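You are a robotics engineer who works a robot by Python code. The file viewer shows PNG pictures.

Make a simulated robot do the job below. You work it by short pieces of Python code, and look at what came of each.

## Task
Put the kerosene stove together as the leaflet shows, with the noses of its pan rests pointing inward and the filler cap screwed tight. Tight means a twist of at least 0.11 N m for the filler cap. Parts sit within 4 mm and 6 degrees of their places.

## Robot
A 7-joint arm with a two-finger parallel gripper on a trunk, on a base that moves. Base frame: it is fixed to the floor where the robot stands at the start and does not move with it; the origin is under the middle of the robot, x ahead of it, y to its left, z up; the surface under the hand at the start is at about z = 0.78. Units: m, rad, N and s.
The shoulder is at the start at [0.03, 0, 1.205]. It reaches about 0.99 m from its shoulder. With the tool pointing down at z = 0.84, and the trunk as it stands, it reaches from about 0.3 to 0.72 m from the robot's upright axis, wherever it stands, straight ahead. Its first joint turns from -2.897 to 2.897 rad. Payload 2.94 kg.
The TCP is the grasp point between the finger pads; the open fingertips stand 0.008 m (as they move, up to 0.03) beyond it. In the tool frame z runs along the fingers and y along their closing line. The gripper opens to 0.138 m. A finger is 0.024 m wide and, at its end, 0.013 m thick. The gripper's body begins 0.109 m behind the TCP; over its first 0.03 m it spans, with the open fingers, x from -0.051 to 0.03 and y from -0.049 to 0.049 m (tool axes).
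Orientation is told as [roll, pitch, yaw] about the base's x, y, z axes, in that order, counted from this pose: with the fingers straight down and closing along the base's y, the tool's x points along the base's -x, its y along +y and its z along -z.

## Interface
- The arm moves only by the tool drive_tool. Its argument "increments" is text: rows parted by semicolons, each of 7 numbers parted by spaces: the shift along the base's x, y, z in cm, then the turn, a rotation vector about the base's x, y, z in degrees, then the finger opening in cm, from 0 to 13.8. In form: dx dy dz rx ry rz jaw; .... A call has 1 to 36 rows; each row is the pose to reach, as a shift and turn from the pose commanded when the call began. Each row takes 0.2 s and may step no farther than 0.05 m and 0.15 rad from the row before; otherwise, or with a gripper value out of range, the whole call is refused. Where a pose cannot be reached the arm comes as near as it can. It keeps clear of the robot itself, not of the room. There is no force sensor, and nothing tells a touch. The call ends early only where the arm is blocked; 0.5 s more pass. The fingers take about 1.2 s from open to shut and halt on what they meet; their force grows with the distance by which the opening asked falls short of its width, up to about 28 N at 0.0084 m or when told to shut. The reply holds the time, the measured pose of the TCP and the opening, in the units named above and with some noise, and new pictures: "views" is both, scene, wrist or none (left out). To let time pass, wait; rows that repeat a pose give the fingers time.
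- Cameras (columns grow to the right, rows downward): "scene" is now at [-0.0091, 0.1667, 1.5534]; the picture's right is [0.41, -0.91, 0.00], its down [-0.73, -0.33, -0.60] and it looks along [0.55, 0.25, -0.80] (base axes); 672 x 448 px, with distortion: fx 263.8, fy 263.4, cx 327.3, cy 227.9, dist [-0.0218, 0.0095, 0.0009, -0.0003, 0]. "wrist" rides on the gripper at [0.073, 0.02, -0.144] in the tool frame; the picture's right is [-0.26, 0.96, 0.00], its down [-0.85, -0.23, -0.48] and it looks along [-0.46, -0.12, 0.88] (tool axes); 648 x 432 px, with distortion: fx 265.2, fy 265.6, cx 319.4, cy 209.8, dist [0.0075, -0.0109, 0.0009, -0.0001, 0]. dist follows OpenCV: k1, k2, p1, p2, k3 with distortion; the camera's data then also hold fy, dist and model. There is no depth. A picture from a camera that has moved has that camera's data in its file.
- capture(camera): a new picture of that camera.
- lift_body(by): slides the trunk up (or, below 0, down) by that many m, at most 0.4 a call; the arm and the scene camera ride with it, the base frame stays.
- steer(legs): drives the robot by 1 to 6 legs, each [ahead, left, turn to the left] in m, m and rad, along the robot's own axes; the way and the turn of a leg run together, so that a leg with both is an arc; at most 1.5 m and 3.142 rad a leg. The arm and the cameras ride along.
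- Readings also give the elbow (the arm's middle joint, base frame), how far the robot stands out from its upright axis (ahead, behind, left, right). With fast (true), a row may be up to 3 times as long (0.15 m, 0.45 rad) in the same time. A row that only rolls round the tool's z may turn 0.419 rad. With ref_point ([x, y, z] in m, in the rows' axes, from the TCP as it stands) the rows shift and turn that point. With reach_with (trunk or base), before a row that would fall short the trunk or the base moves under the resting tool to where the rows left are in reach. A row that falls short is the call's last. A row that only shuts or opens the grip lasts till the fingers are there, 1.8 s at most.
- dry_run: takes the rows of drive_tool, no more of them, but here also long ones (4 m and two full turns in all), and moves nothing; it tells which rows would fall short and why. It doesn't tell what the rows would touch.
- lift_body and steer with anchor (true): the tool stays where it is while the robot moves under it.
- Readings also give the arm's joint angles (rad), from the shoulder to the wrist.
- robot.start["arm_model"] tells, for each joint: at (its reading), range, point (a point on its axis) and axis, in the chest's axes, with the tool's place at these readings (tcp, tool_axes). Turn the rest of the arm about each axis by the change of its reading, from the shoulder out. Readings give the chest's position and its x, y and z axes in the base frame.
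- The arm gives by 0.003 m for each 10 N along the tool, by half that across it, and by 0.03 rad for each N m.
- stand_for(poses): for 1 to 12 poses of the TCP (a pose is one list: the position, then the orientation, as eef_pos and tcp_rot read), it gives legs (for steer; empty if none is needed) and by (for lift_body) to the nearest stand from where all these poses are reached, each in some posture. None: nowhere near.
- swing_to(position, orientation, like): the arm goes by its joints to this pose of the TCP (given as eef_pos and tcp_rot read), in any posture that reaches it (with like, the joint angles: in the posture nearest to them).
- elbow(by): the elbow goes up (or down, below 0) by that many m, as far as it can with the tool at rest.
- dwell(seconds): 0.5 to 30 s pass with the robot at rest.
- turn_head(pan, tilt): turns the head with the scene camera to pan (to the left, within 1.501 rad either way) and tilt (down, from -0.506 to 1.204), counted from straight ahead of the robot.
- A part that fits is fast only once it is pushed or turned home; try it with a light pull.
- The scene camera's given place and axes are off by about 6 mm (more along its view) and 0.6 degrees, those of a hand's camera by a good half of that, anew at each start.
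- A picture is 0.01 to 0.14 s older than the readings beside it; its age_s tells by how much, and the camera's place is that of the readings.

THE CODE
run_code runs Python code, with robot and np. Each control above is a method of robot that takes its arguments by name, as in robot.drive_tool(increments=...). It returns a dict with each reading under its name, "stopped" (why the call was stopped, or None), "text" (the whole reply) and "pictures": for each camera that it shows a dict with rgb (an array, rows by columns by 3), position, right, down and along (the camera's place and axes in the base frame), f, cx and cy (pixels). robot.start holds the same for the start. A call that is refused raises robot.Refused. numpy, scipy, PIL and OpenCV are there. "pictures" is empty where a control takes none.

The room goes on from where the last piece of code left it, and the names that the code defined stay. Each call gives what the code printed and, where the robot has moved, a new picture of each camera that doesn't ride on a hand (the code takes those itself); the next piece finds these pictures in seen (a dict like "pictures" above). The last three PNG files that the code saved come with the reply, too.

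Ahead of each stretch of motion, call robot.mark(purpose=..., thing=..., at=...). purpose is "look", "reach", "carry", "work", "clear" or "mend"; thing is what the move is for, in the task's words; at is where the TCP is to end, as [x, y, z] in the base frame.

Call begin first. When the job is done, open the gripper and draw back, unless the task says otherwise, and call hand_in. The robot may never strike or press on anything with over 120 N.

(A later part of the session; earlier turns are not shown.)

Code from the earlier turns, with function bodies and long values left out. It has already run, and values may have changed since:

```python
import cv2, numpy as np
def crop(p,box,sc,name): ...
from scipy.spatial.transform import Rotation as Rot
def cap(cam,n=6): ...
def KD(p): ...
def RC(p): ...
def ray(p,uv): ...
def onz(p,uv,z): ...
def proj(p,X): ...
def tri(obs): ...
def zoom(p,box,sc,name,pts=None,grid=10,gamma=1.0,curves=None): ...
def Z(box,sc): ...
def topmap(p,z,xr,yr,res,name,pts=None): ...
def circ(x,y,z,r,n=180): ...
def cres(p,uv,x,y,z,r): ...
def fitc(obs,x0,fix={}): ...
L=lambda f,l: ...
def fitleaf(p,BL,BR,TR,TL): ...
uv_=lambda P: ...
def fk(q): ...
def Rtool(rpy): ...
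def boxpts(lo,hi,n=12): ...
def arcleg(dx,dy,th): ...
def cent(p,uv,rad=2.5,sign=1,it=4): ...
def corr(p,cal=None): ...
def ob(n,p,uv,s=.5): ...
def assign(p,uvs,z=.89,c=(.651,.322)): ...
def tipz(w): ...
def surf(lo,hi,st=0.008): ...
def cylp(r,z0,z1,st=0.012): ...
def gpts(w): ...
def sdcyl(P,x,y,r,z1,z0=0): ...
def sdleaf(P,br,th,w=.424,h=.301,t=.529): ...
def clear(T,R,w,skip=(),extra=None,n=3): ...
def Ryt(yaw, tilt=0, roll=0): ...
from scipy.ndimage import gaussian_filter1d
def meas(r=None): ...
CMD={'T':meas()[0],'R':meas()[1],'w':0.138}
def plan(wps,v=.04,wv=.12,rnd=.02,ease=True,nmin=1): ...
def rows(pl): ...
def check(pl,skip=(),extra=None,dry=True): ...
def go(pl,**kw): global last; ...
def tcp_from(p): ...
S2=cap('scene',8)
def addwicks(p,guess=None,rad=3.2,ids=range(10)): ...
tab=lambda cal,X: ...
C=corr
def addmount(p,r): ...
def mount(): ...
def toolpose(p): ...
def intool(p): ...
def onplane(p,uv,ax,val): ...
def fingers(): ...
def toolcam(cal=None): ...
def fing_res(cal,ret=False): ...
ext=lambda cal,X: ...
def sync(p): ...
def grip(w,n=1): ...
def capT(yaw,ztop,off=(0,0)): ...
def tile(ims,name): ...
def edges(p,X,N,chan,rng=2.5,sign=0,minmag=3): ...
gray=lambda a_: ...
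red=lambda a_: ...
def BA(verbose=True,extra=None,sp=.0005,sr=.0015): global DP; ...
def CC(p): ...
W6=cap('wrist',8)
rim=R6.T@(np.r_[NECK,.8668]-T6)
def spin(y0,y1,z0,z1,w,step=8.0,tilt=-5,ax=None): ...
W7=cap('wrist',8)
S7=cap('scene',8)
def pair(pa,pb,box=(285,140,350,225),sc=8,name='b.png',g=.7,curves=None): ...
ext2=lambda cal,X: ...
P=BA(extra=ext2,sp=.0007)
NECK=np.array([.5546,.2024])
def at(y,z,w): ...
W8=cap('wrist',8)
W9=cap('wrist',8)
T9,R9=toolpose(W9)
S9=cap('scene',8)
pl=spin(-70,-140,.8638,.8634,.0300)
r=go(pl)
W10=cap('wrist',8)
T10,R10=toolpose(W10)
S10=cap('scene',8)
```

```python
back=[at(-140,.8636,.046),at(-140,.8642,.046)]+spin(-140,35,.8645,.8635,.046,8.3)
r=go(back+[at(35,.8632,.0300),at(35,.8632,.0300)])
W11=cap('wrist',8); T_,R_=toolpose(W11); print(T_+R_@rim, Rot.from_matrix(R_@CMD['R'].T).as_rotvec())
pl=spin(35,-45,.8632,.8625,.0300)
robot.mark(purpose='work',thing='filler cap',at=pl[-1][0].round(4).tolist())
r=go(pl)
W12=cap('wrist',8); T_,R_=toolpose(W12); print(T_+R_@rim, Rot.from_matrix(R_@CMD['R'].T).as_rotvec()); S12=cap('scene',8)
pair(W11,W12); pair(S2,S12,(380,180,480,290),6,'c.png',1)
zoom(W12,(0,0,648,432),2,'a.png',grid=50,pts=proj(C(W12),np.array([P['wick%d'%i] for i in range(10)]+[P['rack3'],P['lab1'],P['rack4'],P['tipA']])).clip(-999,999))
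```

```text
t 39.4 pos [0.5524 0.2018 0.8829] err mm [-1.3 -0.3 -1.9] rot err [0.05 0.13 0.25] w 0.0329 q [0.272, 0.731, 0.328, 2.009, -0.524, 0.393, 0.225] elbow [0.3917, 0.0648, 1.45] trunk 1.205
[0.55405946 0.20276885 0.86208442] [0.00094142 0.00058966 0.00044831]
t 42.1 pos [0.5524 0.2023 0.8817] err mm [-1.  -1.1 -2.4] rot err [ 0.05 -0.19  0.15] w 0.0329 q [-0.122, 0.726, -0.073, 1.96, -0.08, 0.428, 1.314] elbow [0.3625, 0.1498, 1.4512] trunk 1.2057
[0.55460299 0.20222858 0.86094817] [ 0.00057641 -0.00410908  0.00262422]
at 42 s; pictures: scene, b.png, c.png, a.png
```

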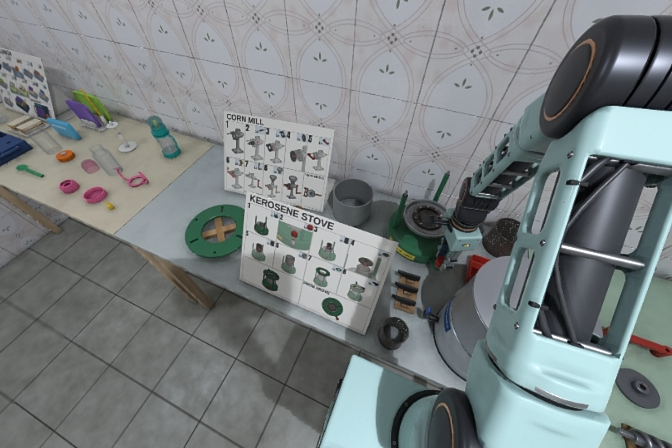

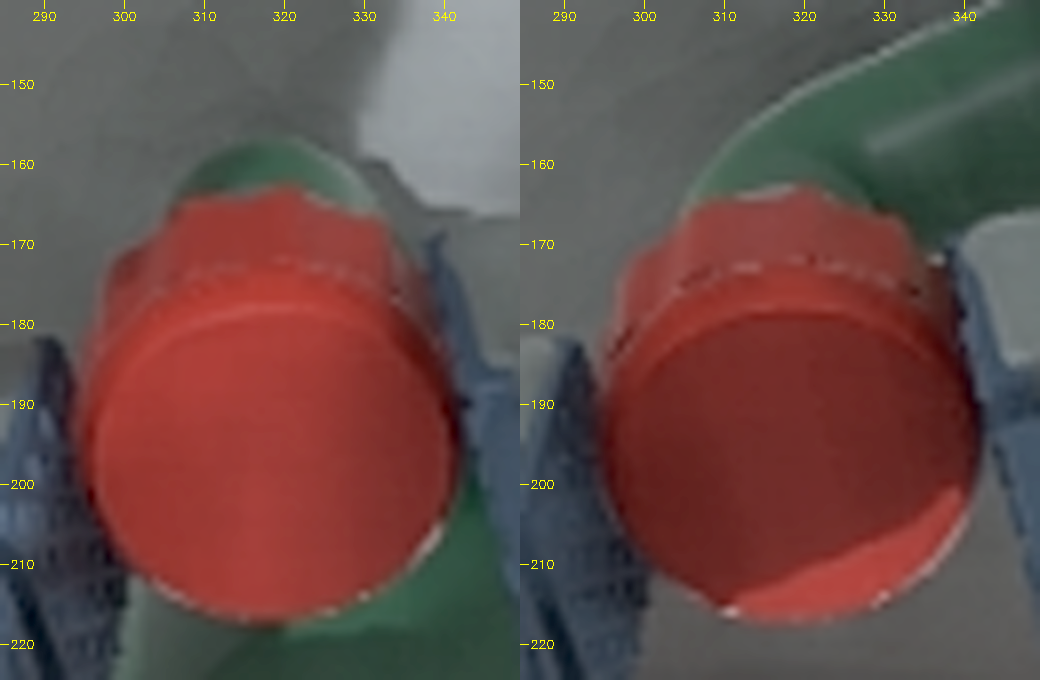

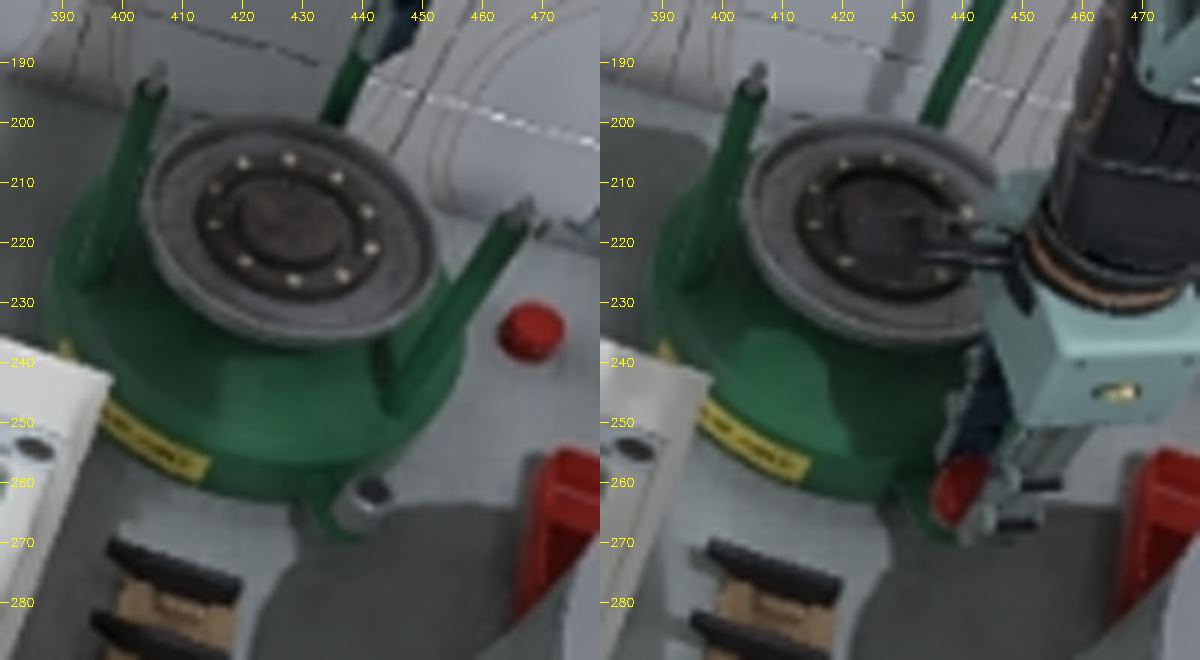

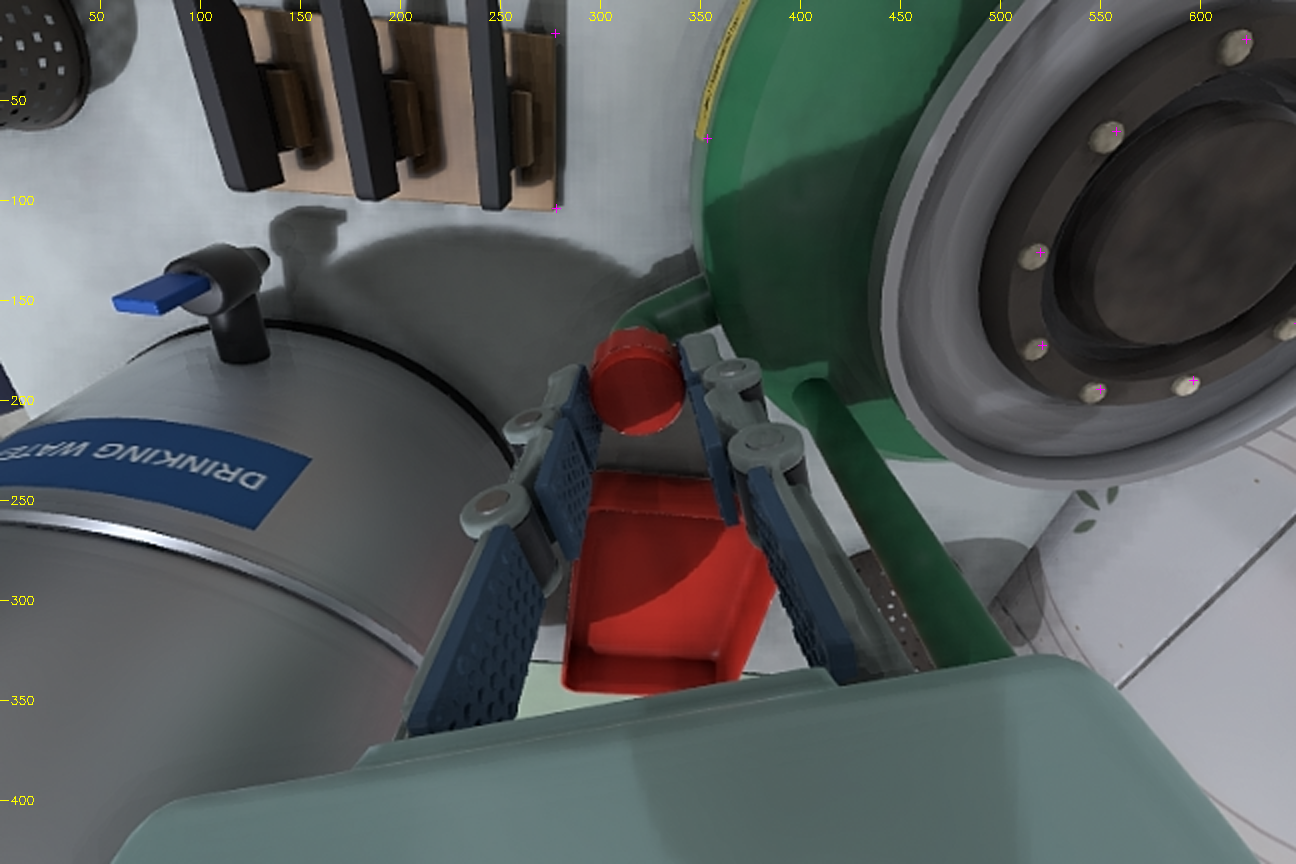

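```python
pl=spin(-45,-100,.8625,.8622,.0300)
r=go(pl)
W13=cap('wrist',8); T_,R_=toolpose(W13); print(T_+R_@rim, Rot.from_matrix(R_@CMD['R'].T).as_rotvec()); S13=cap('scene',8)
pair(W12,W13); pair(S2,S13,(380,180,480,290),6,'c.png',1)
```

```text
t 44.2 pos [0.5527 0.2022 0.8812] err mm [-1.5 -1.7 -2.6] rot err [ 0.25  0.01 -0.16] w 0.0329 q [-0.29, 0.785, -0.297, 1.874, 0.265, 0.571, 1.981] elbow [0.3503, 0.1873, 1.4365] trunk 1.2057
[0.55443366 0.20245657 0.85995582] [ 0.0050192   0.00150245 -0.00366222]
at 44 s; pictures: scene, b.png, c.png
```

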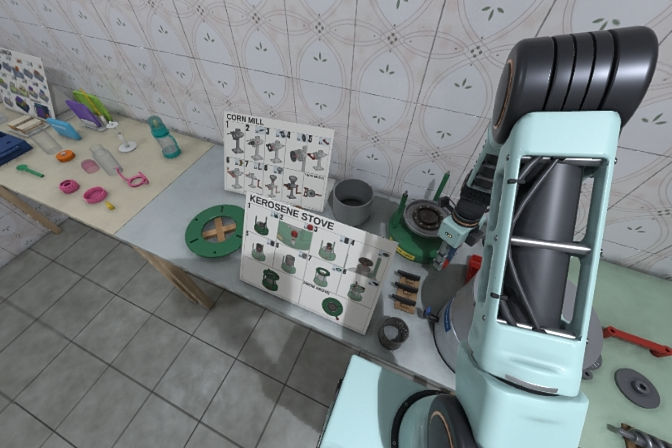

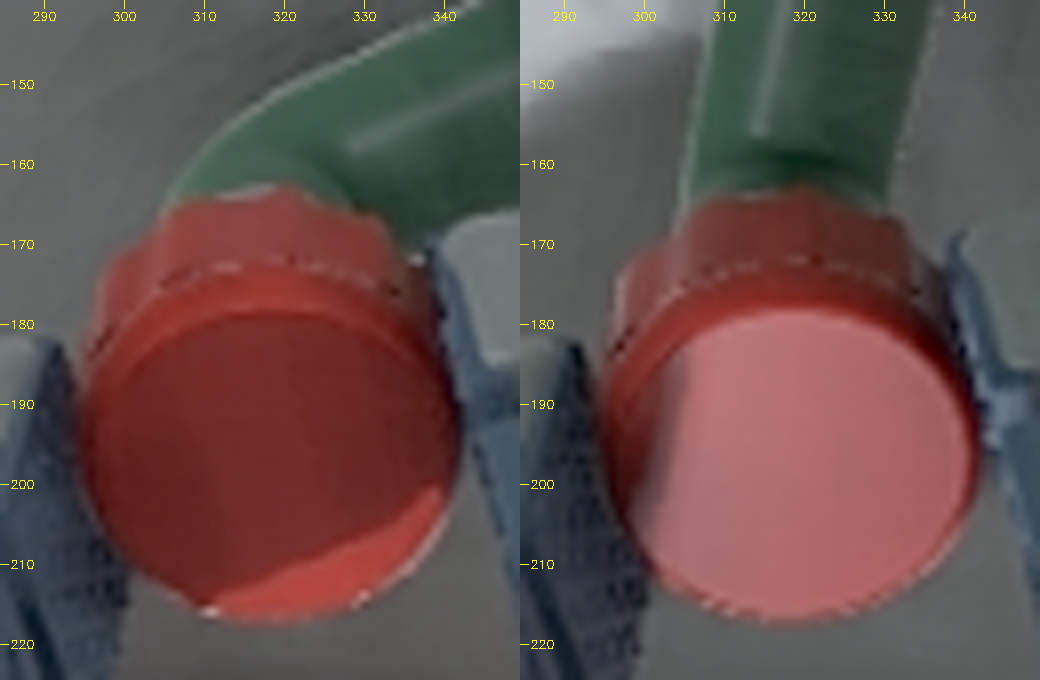

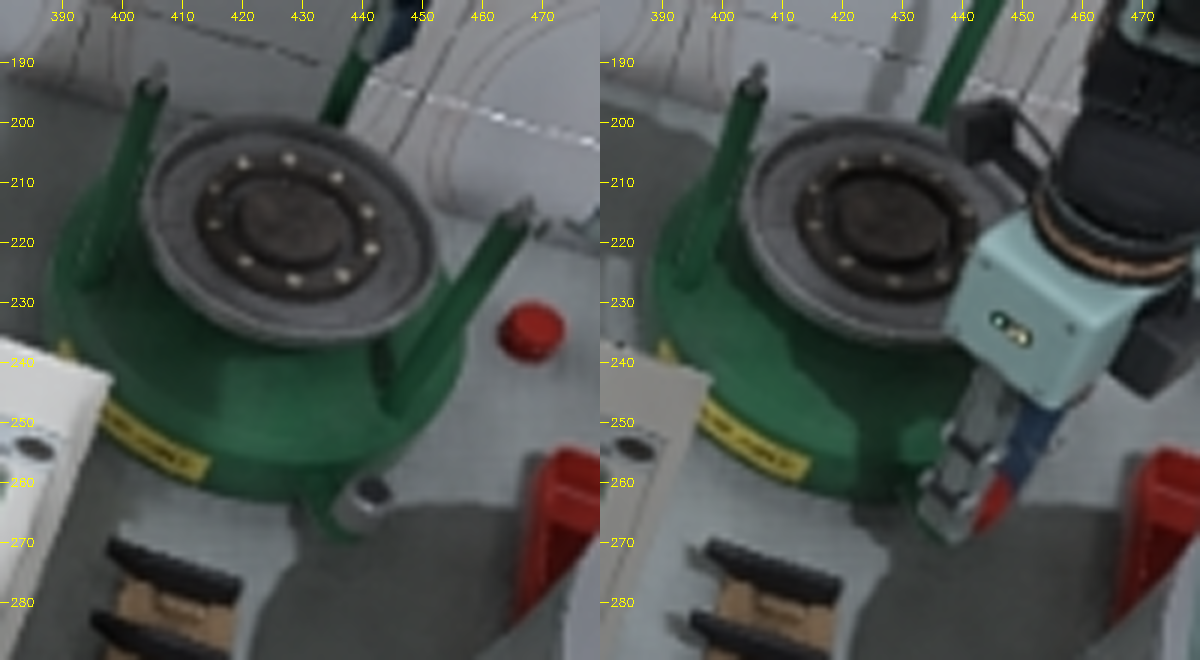

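```python
back=[at(-100,.8622,.046),at(-100,.863,.046)]+spin(-100,35,.8632,.8625,.046,8.3)
print(min([clear(T-[0,0,.0015],R,w)[0] for T,R,w in back]))
r=go(back+[at(35,.8622,.0300),at(35,.8622,.0300)])
W14=cap('wrist',8); T_,R_=toolpose(W14); print(T_+R_@rim, Rot.from_matrix(R_@CMD['R'].T).as_rotvec())
pl=spin(35,-42,.8622,.8615,.0300)
robot.mark(purpose='work',thing='filler cap',at=pl[-1][0].round(4).tolist())
r=go(pl)
W15=cap('wrist',8); T_,R_=toolpose(W15); print(T_+R_@rim, Rot.from_matrix(R_@CMD['R'].T).as_rotvec()); S15=cap('scene',8)
pair(W14,W15); pair(S2,S15,(380,180,480,290),6,'c.png',1); pair(W6,W14,name='a.png')
```

```text
(0.0049, 'body', 'legs')
t 49.7 pos [0.5525 0.2023 0.8827] err mm [-1.2  0.2 -1.1] rot err [0.37 0.07 0.1 ] w 0.0329 q [0.269, 0.731, 0.318, 2.011, -0.504, 0.382, 0.206] elbow [0.3924, 0.0654, 1.4517] trunk 1.2056
[0.55481444 0.20238873 0.86112811] [0.00527534 0.00179726 0.00209031]
t 52.4 pos [0.5532 0.2031 0.8805] err mm [-0.2 -0.2 -2.6] rot err [ 0.42 -0.13  0.09] w 0.0329 q [-0.112, 0.726, -0.065, 1.965, -0.079, 0.417, 1.257] elbow [0.3636, 0.1484, 1.4524] trunk 1.2052
[0.55226462 0.20367653 0.85917733] [ 0.00825216 -0.00123959  0.00127402]
at 52 s; pictures: scene, b.png, c.png, a.png
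```

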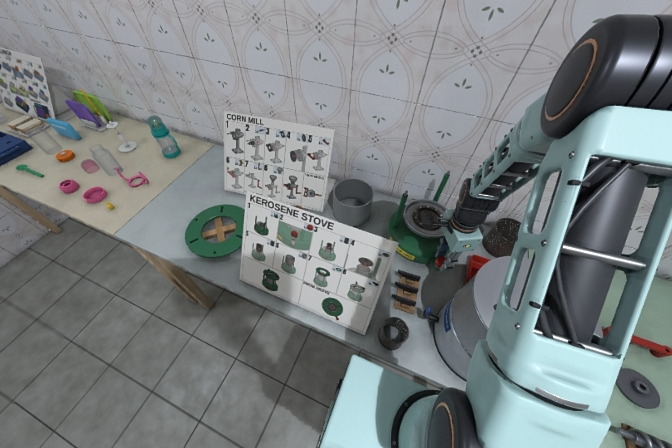

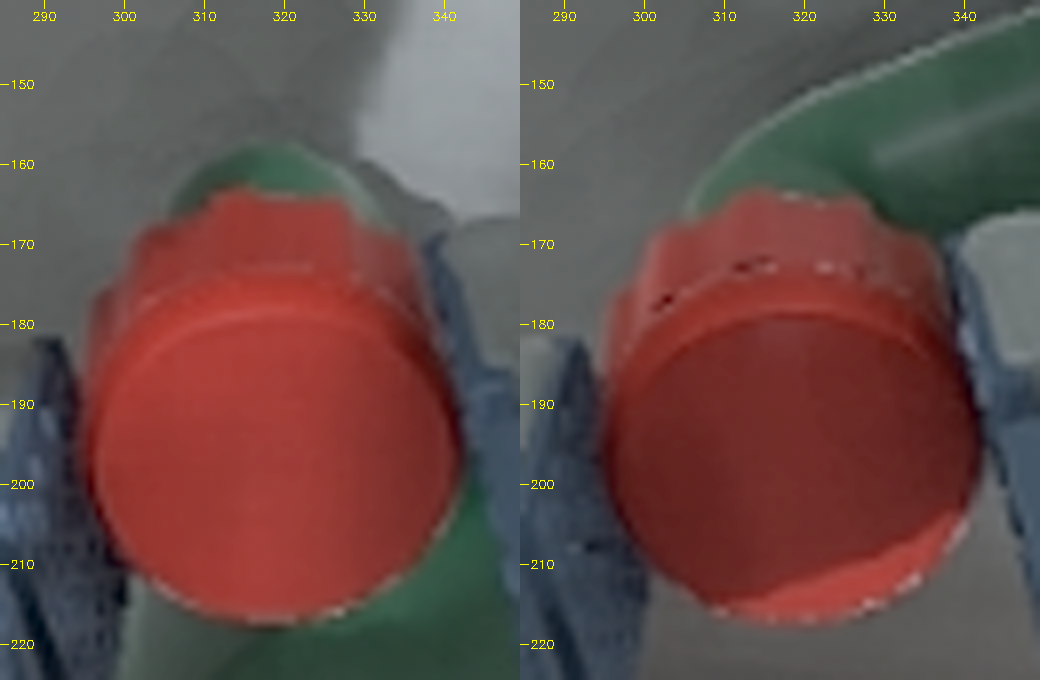

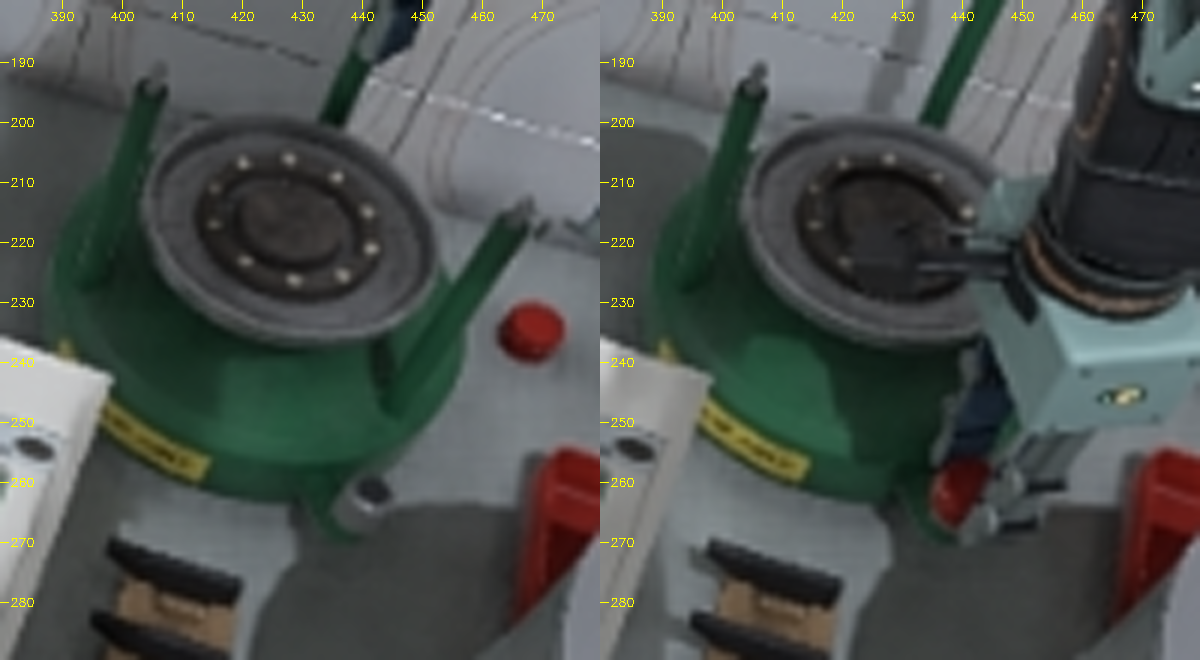

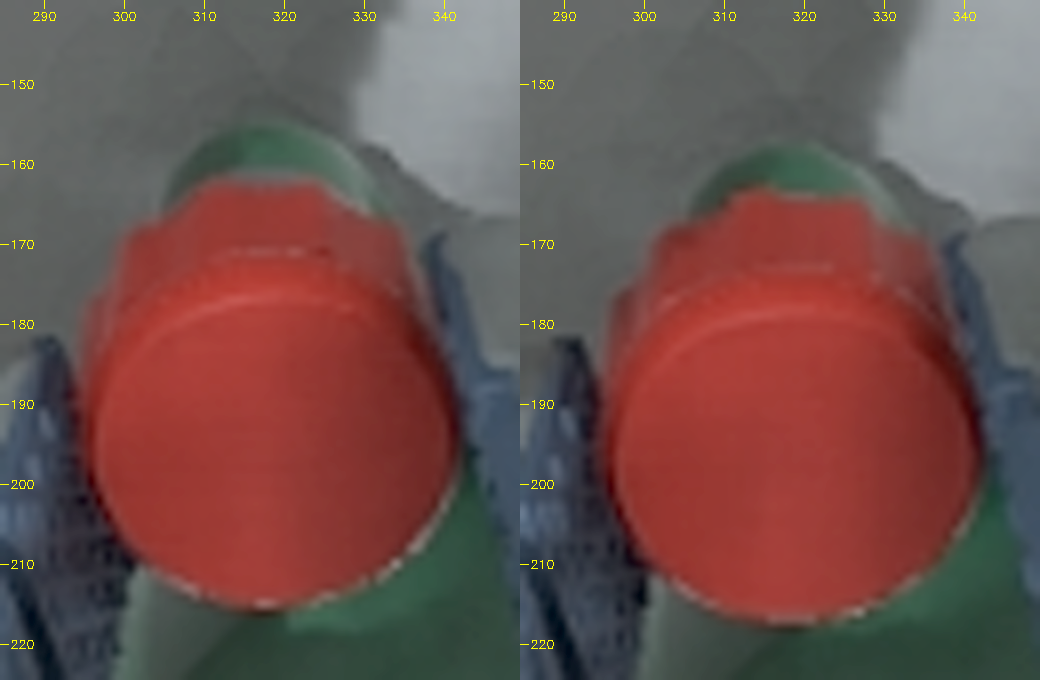

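```python
pl=spin(-42,-100,.8615,.8610,.0300)
r=go(pl)
W16=cap('wrist',8); T_,R_=toolpose(W16); print(T_+R_@rim, Rot.from_matrix(R_@CMD['R'].T).as_rotvec()); S16=cap('scene',8)
pair(W15,W16); pair(S2,S16,(380,180,480,290),6,'c.png',1); pair(W13,W16,(160,0,500,300),2,'a.png')
```

```text
t 54.7 pos [0.5532 0.2032 0.8809] err mm [-1.  -0.7 -1.7] rot err [ 0.04  0.11 -0.22] w 0.0329 q [-0.305, 0.792, -0.312, 1.873, 0.281, 0.572, 1.972] elbow [0.3513, 0.1936, 1.4349] trunk 1.2052
[0.55434449 0.20371862 0.8602069 ] [-0.00122765  0.00019705 -0.00234318]
at 55 s; pictures: scene, b.png, c.png, a.png
```

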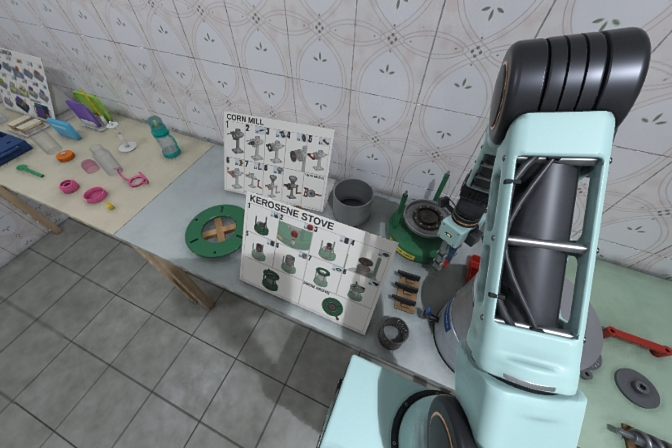

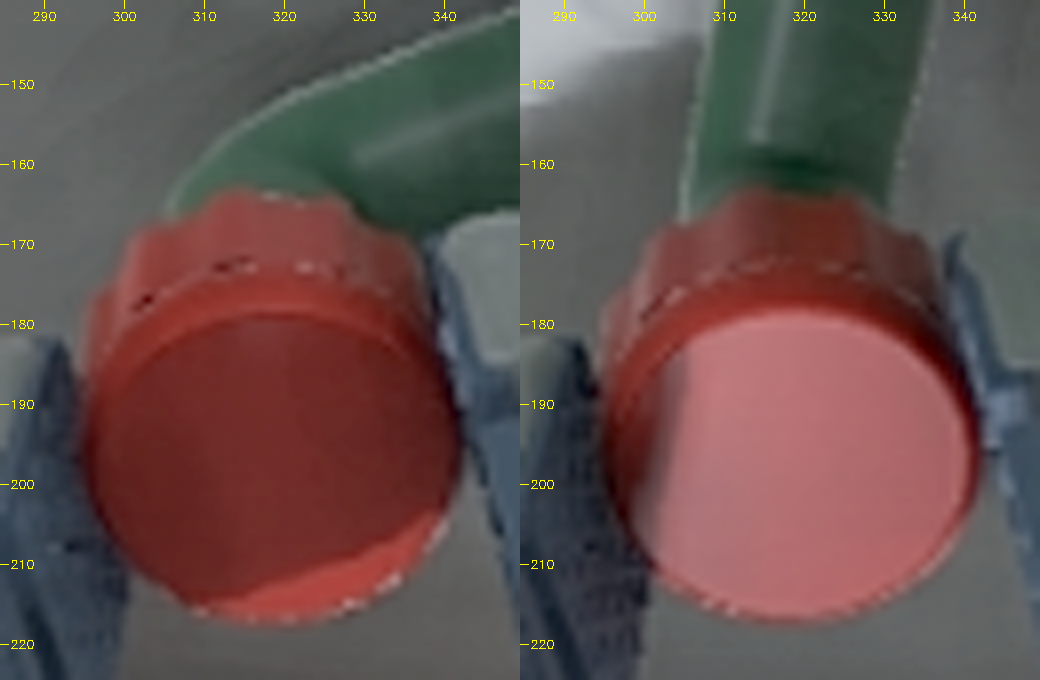

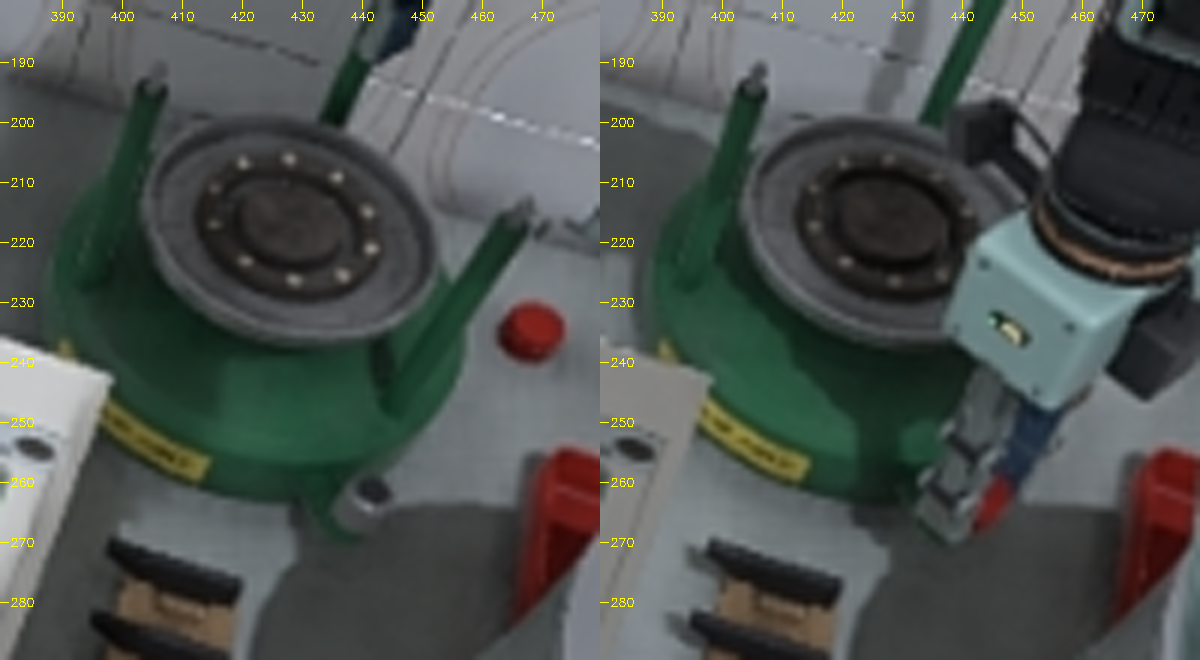

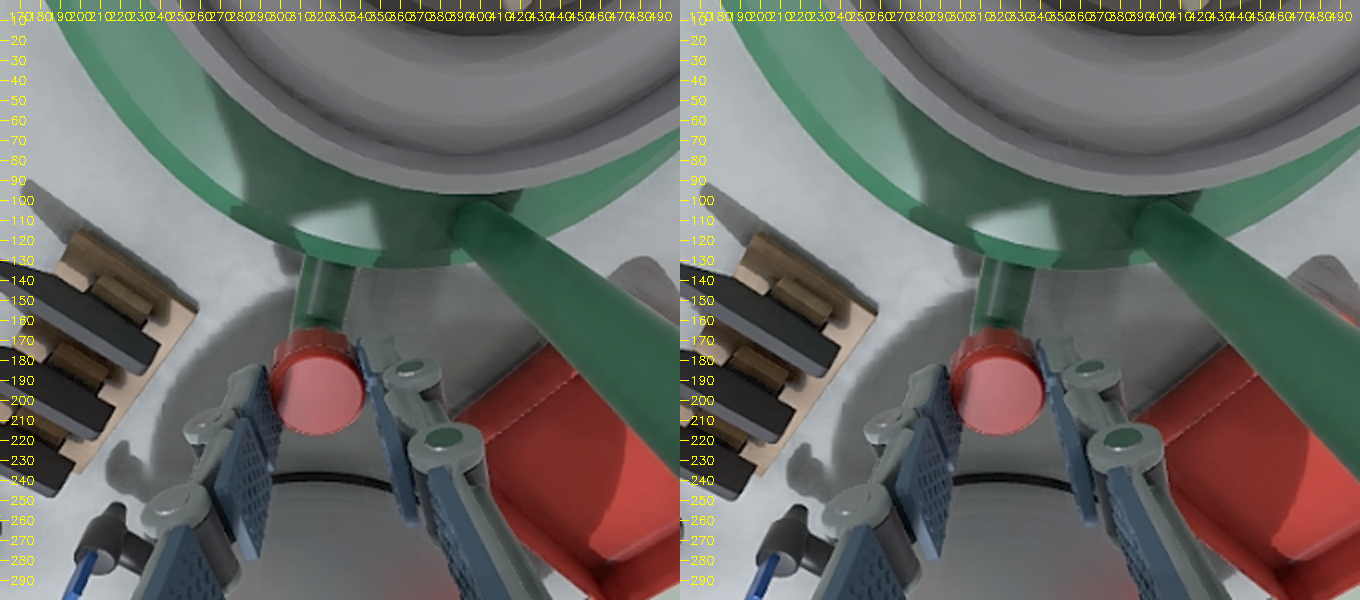

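```python
def vedge(p,u0,u1,v0,v1,chan,sign):
    g=chan(p['rgb'].astype(float))[v0:v1,u0:u1].mean(1); s=np.arange(0,len(g)-1,.02); pr=np.interp(s,np.arange(len(g)),g)
    d=gaussian_filter1d(pr,35,order=1,mode='nearest')*sign; return v0+s[np.argmax(d)]
green=lambda a_:100*(a_[...,1]-a_[...,0])/(a_.sum(2)+20)
for nm,p,ang in (('W6',W6,0),('W8',W8,175),('W11',W11,350),('W14',W14,485)):
    a_=vedge(p,314,321,151,161,green,1); b_=vedge(p,314,322,210,221,red,-1); c_=vedge(p,314,322,174,182,gray,-1)
    print(nm,ang,round(a_,2),round(b_,2),round(c_,2),'gap',round(b_-a_,2))
def shift(pa,pb,box):
    x0,y0,x1,y1=box; A=cv2.cvtColor(pa['rgb'],cv2.COLOR_RGB2GRAY).astype(np.float32);B=cv2.cvtColor(pb['rgb'],cv2.COLOR_RGB2GRAY).astype(np.float32)
    M=np.array([[1,0,x0],[0,1,y0]],np.float32); cc,M=cv2.findTransformECC(A[y0:y1,x0:x1],B,M,cv2.MOTION_TRANSLATION,(3,100,1e-6),None,1); return (M[:,2]-[x0,y0]).round(2),round(cc,3)
for pa,pb in ((W13,W16),(W7,W10)):
    print('cap',shift(pa,pb,(298,176,340,220)),'pipe',shift(pa,pb,(298,128,340,160)),'pan',shift(pa,pb,(260,20,380,100)),'rack',shift(pa,pb,(180,110,262,210)))
for pa,pb in ((S13,S16),(S7,S10),(S12,S15)):
    print('scene cap',shift(pa,pb,(434,252,452,272)),'body',shift(pa,pb,(440,222,470,245)),'stove',shift(pa,pb,(388,190,420,260)))
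print(shift(S2,S16,(388,190,420,260)),shift(S2,S16,(395,268,425,300)))
```

```text
W6 0 155.58 216.16 177.72 gap 60.58
W8 175 156.74 216.96 178.76 gap 60.22
W11 350 157.74 217.62 179.12 gap 59.88
W14 485 158.24 217.7 179.56 gap 59.46
cap (array([0.03, 0.17]), 0.991) pipe (array([-0.12,  0.62]), 0.995) pan (array([-1.58,  0.83]), 0.99) rack (array([-0.02,  1.37]), 0.996)
cap (array([0.04, 1.03]), 0.985) pipe (array([-0.69,  1.04]), 0.935) pan (array([-3.6 ,  1.12]), 0.949) rack (array([0.01, 3.02]), 0.976)
scene cap (array([-0.22, -0.05]), 0.966) body (array([-0.35,  0.02]), 0.974) stove (array([-0.03,  0.05]), 0.999)
scene cap (array([-0.11,  0.25]), 0.946) body (array([-0.35,  0.08]), 0.984) stove (array([ 0.19, -0.25]), 0.991)
scene cap (array([0.08, 0.28]), 0.934) body (array([0.08, 0.95]), 0.972) stove (array([0.02, 0.06]), 0.998)
(array([0.06, 0.24]), 0.791) (array([0.28, 0.3 ]), 0.91)
at 55 s; pictures: none, as the robot has not moved
```

```python
back=[at(-100,.8612,.046),at(-100,.8625,.046)]+spin(-100,35,.8628,.8618,.046,8.3)
print(min([clear(T-[0,0,.0015],R,w)[0] for T,R,w in back]))
r=go(back+[at(35,.8614,.0300),at(35,.8614,.0300)])
W17=cap('wrist',8); T_,R_=toolpose(W17); print(T_+R_@rim, Rot.from_matrix(R_@CMD['R'].T).as_rotvec())
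pl=spin(35,-48,.8614,.8607,.0300)
robot.mark(purpose='work',thing='filler cap',at=pl[-1][0].round(4).tolist())
r=go(pl)
W18=cap('wrist',8); T_,R_=toolpose(W18); print(T_+R_@rim, Rot.from_matrix(R_@CMD['R'].T).as_rotvec()); S18=cap('scene',8)
pair(W17,W18); pair(S2,S18,(380,180,480,290),6,'c.png',1)
p=W17; a_=vedge(p,314,321,151,161,green,1); b_=vedge(p,314,322,210,221,red,-1); print(a_,b_,b_-a_)
```

```text
(0.0045, 'body', 'legs')
t 60.2 pos [0.5527 0.2021 0.8816] err mm [-1.  -0.  -1.4] rot err [0.   0.09 0.18] w 0.0329 q [0.274, 0.735, 0.33, 2.009, -0.532, 0.391, 0.234] elbow [0.392, 0.0636, 1.4509] trunk 1.2041
[0.55415477 0.20311004 0.85985813] [0.0012662  0.00228456 0.00155857]
t 63.1 pos [0.5531 0.2029 0.8798] err mm [-0.3 -0.5 -2.5] rot err [0.17 0.   0.28] w 0.0324 q [-0.152, 0.731, -0.11, 1.951, -0.019, 0.436, 1.312] elbow [0.3616, 0.1542, 1.4488] trunk 1.2042
[0.55469832 0.20220835 0.85867041] [0.00233974 0.00127799 0.00247737]
158.78 217.62 58.84
at 63 s; pictures: scene, b.png, c.png
```

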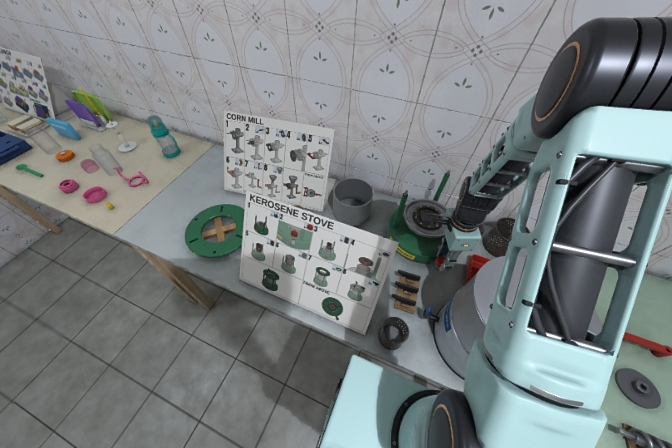

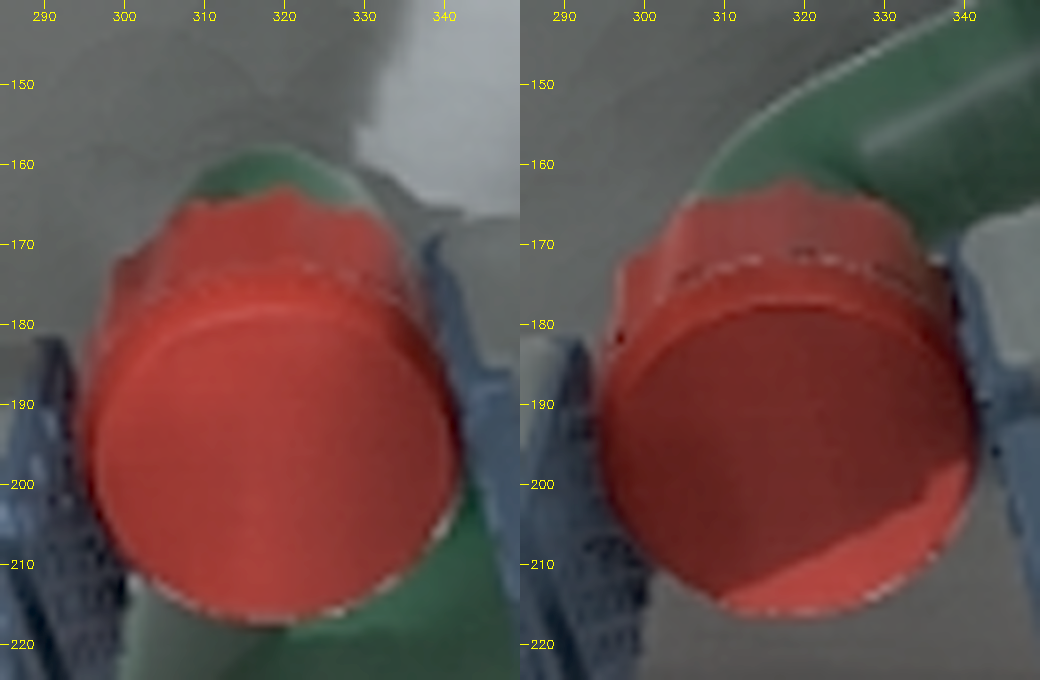

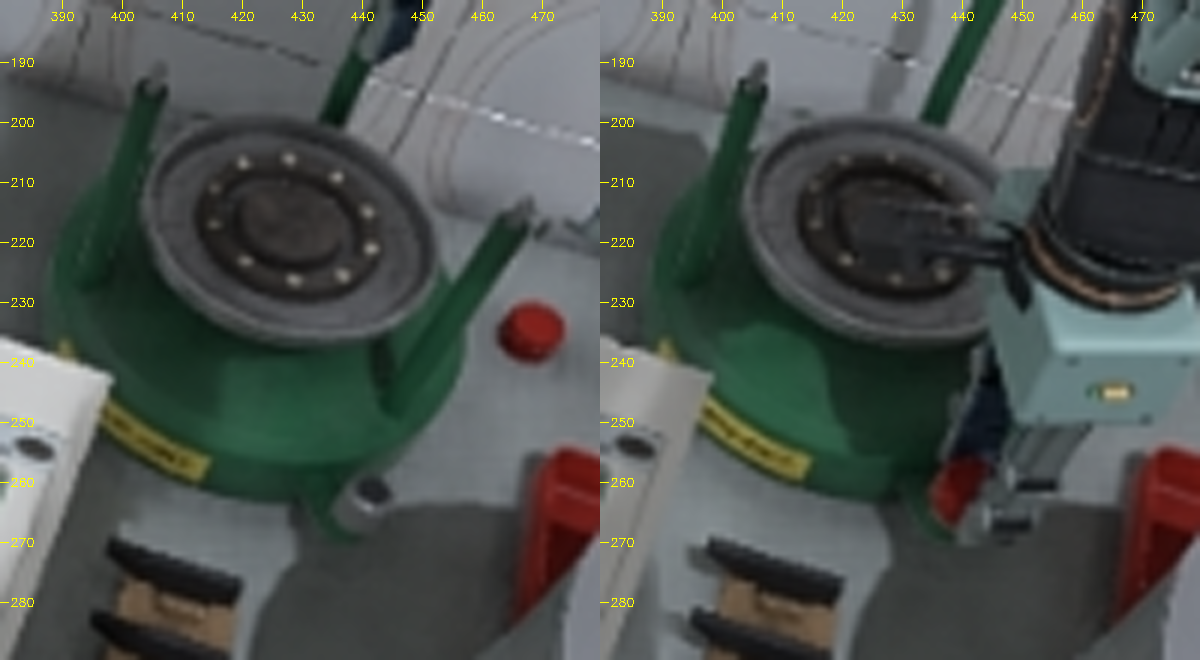

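```python
pl=[at(-48,.8607,.0265)]+spin(-48,-63,.8607,.8607,.0275,4)
r=go(pl)
W19=cap('wrist',8); T_,R_=toolpose(W19); print(T_+R_@rim, Rot.from_matrix(R_@CMD['R'].T).as_rotvec()); S19=cap('scene',8)
pair(W18,W19); pair(S2,S19,(380,180,480,290),6,'c.png',1)
print(shift(S2,S19,(388,190,420,260)),shift(S18,S19,(388,190,420,260)),shift(S18,S19,(395,268,425,300)))
```

```text
t 65.0 pos [0.553  0.2029 0.8797] err mm [-0.6 -0.7 -2.6] rot err [ 0.07 -0.09  0.39] w 0.0324 q [-0.209, 0.745, -0.176, 1.932, 0.073, 0.469, 1.497] elbow [0.3569, 0.1685, 1.4457] trunk 1.2042
[0.55409319 0.20221133 0.85917657] [ 0.00061923 -0.00129688  0.00691   ]
(array([ 0.13, -0.09]), 0.783) (array([-0.07, -0.02]), 0.98) (array([-0.04, -0.02]), 0.999)
at 65 s; pictures: scene, b.png, c.png
```

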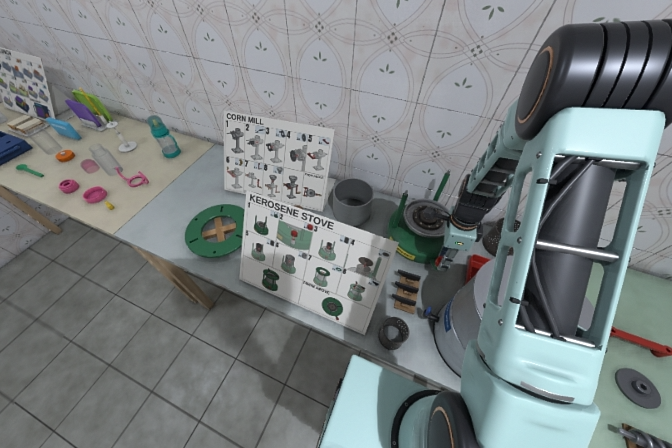

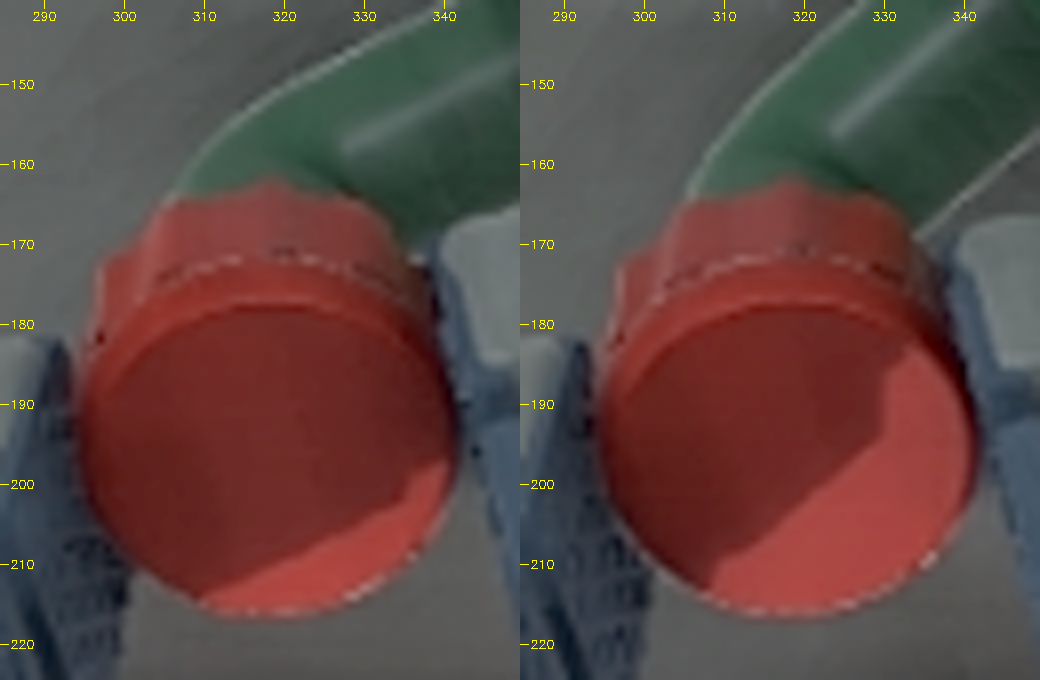

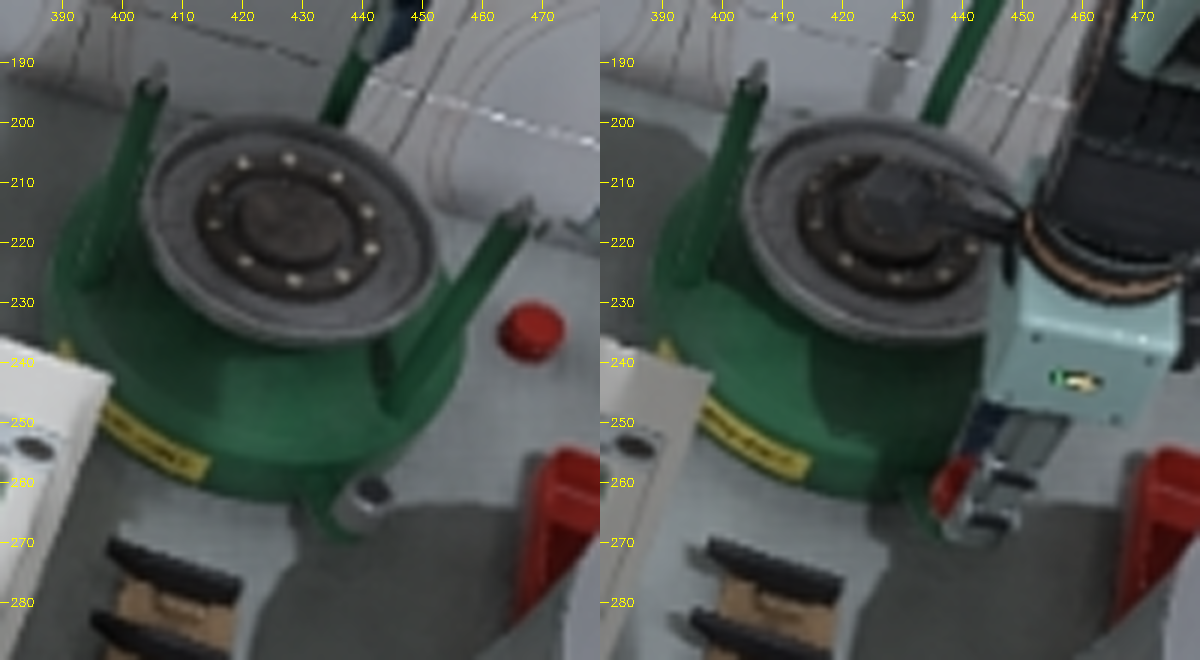

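```python
pl=spin(-63,-83,.8607,.8606,.0275,4)
r=go(pl)
W20=cap('wrist',8); T_,R_=toolpose(W20); print(T_+R_@rim, Rot.from_matrix(R_@CMD['R'].T).as_rotvec()); S20=cap('scene',8)
pair(W19,W20); pair(S2,S20,(380,180,480,290),6,'c.png',1)
print(shift(S18,S20,(388,190,420,260)),shift(S18,S20,(395,268,425,300)))
```

```text
t 66.7 pos [0.5533 0.2013 0.8798] err mm [-0.6 -2.5 -2.4] rot err [0.24 0.09 0.2 ] w 0.0327 q [-0.25, 0.77, -0.237, 1.897, 0.171, 0.525, 1.761] elbow [0.3561, 0.1779, 1.4395] trunk 1.2044
[0.55392486 0.2023144  0.85871369] [0.00347765 0.00120217 0.00333959]
(array([-0.15,  0.13]), 0.968) (array([-0.17,  0.09]), 0.993)
at 67 s; pictures: scene, b.png, c.png
```

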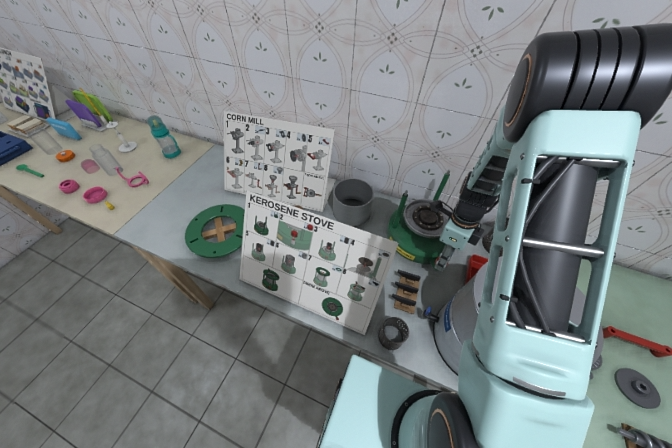

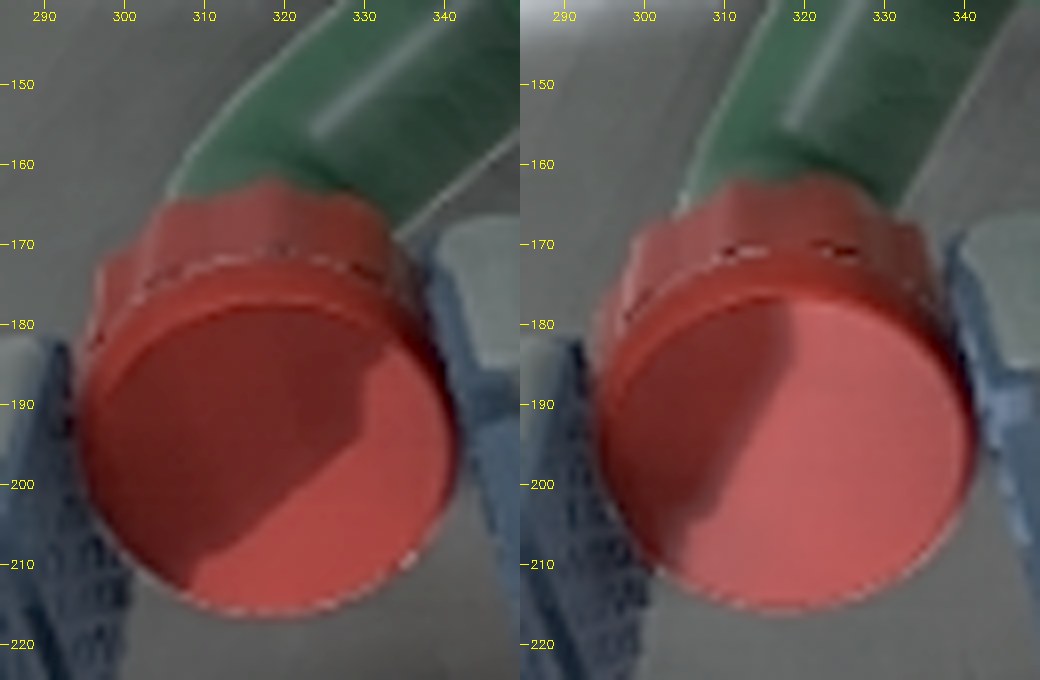

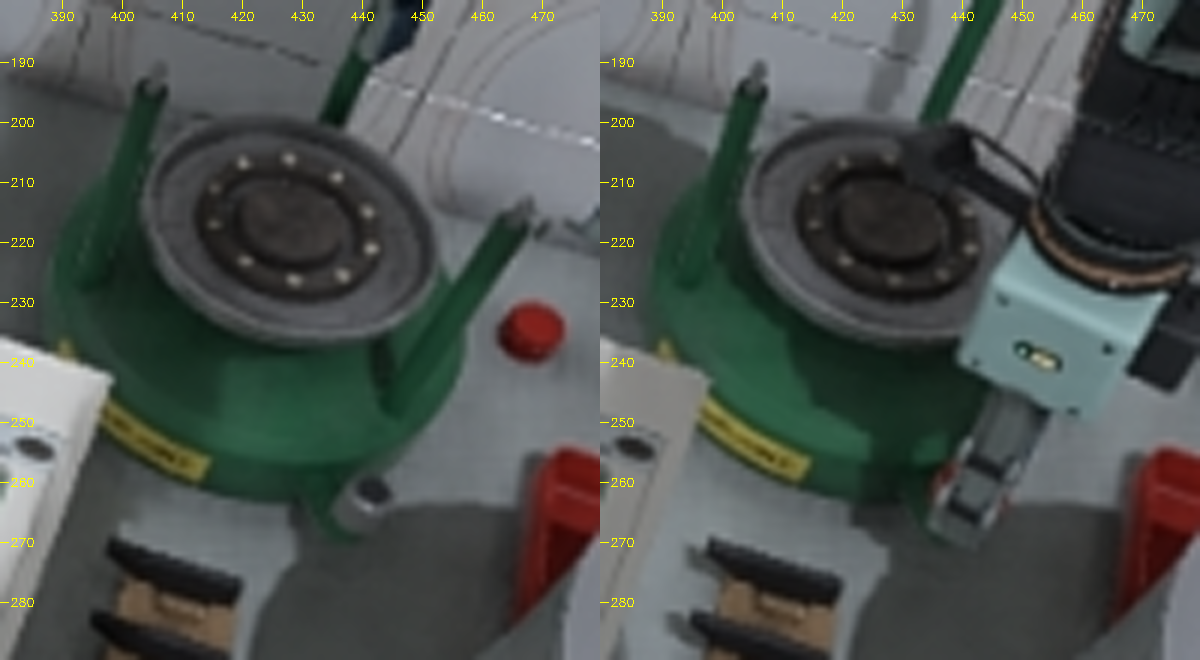

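```python
pl=[at(-83,.8606,.022)]+spin(-83,-96,.8606,.8606,.022,4)
r=go(pl)
W21=cap('wrist',8); T_,R_=toolpose(W21); print(T_+R_@rim, Rot.from_matrix(R_@CMD['R'].T).as_rotvec()); S21=cap('scene',8)
pair(W20,W21); pair(S2,S21,(380,180,480,290),6,'c.png',1)
print(shift(S20,S21,(388,190,420,260)),shift(S20,S21,(395,268,425,300)))
```

```text
t 68.4 pos [0.552  0.2023 0.8804] err mm [-2.1 -1.6 -1.8] rot err [-0.28 -0.03  0.66] w 0.0319 q [-0.295, 0.785, -0.293, 1.88, 0.243, 0.56, 1.925] elbow [0.3532, 0.1888, 1.4362] trunk 1.2044
[0.55403226 0.20355239 0.85928374] [-0.00403381 -0.00180649  0.01123052]
(array([-0.03, -0.05]), 0.994) (array([-0.03,  0.  ]), 0.998)
at 68 s; pictures: scene, b.png, c.png
```

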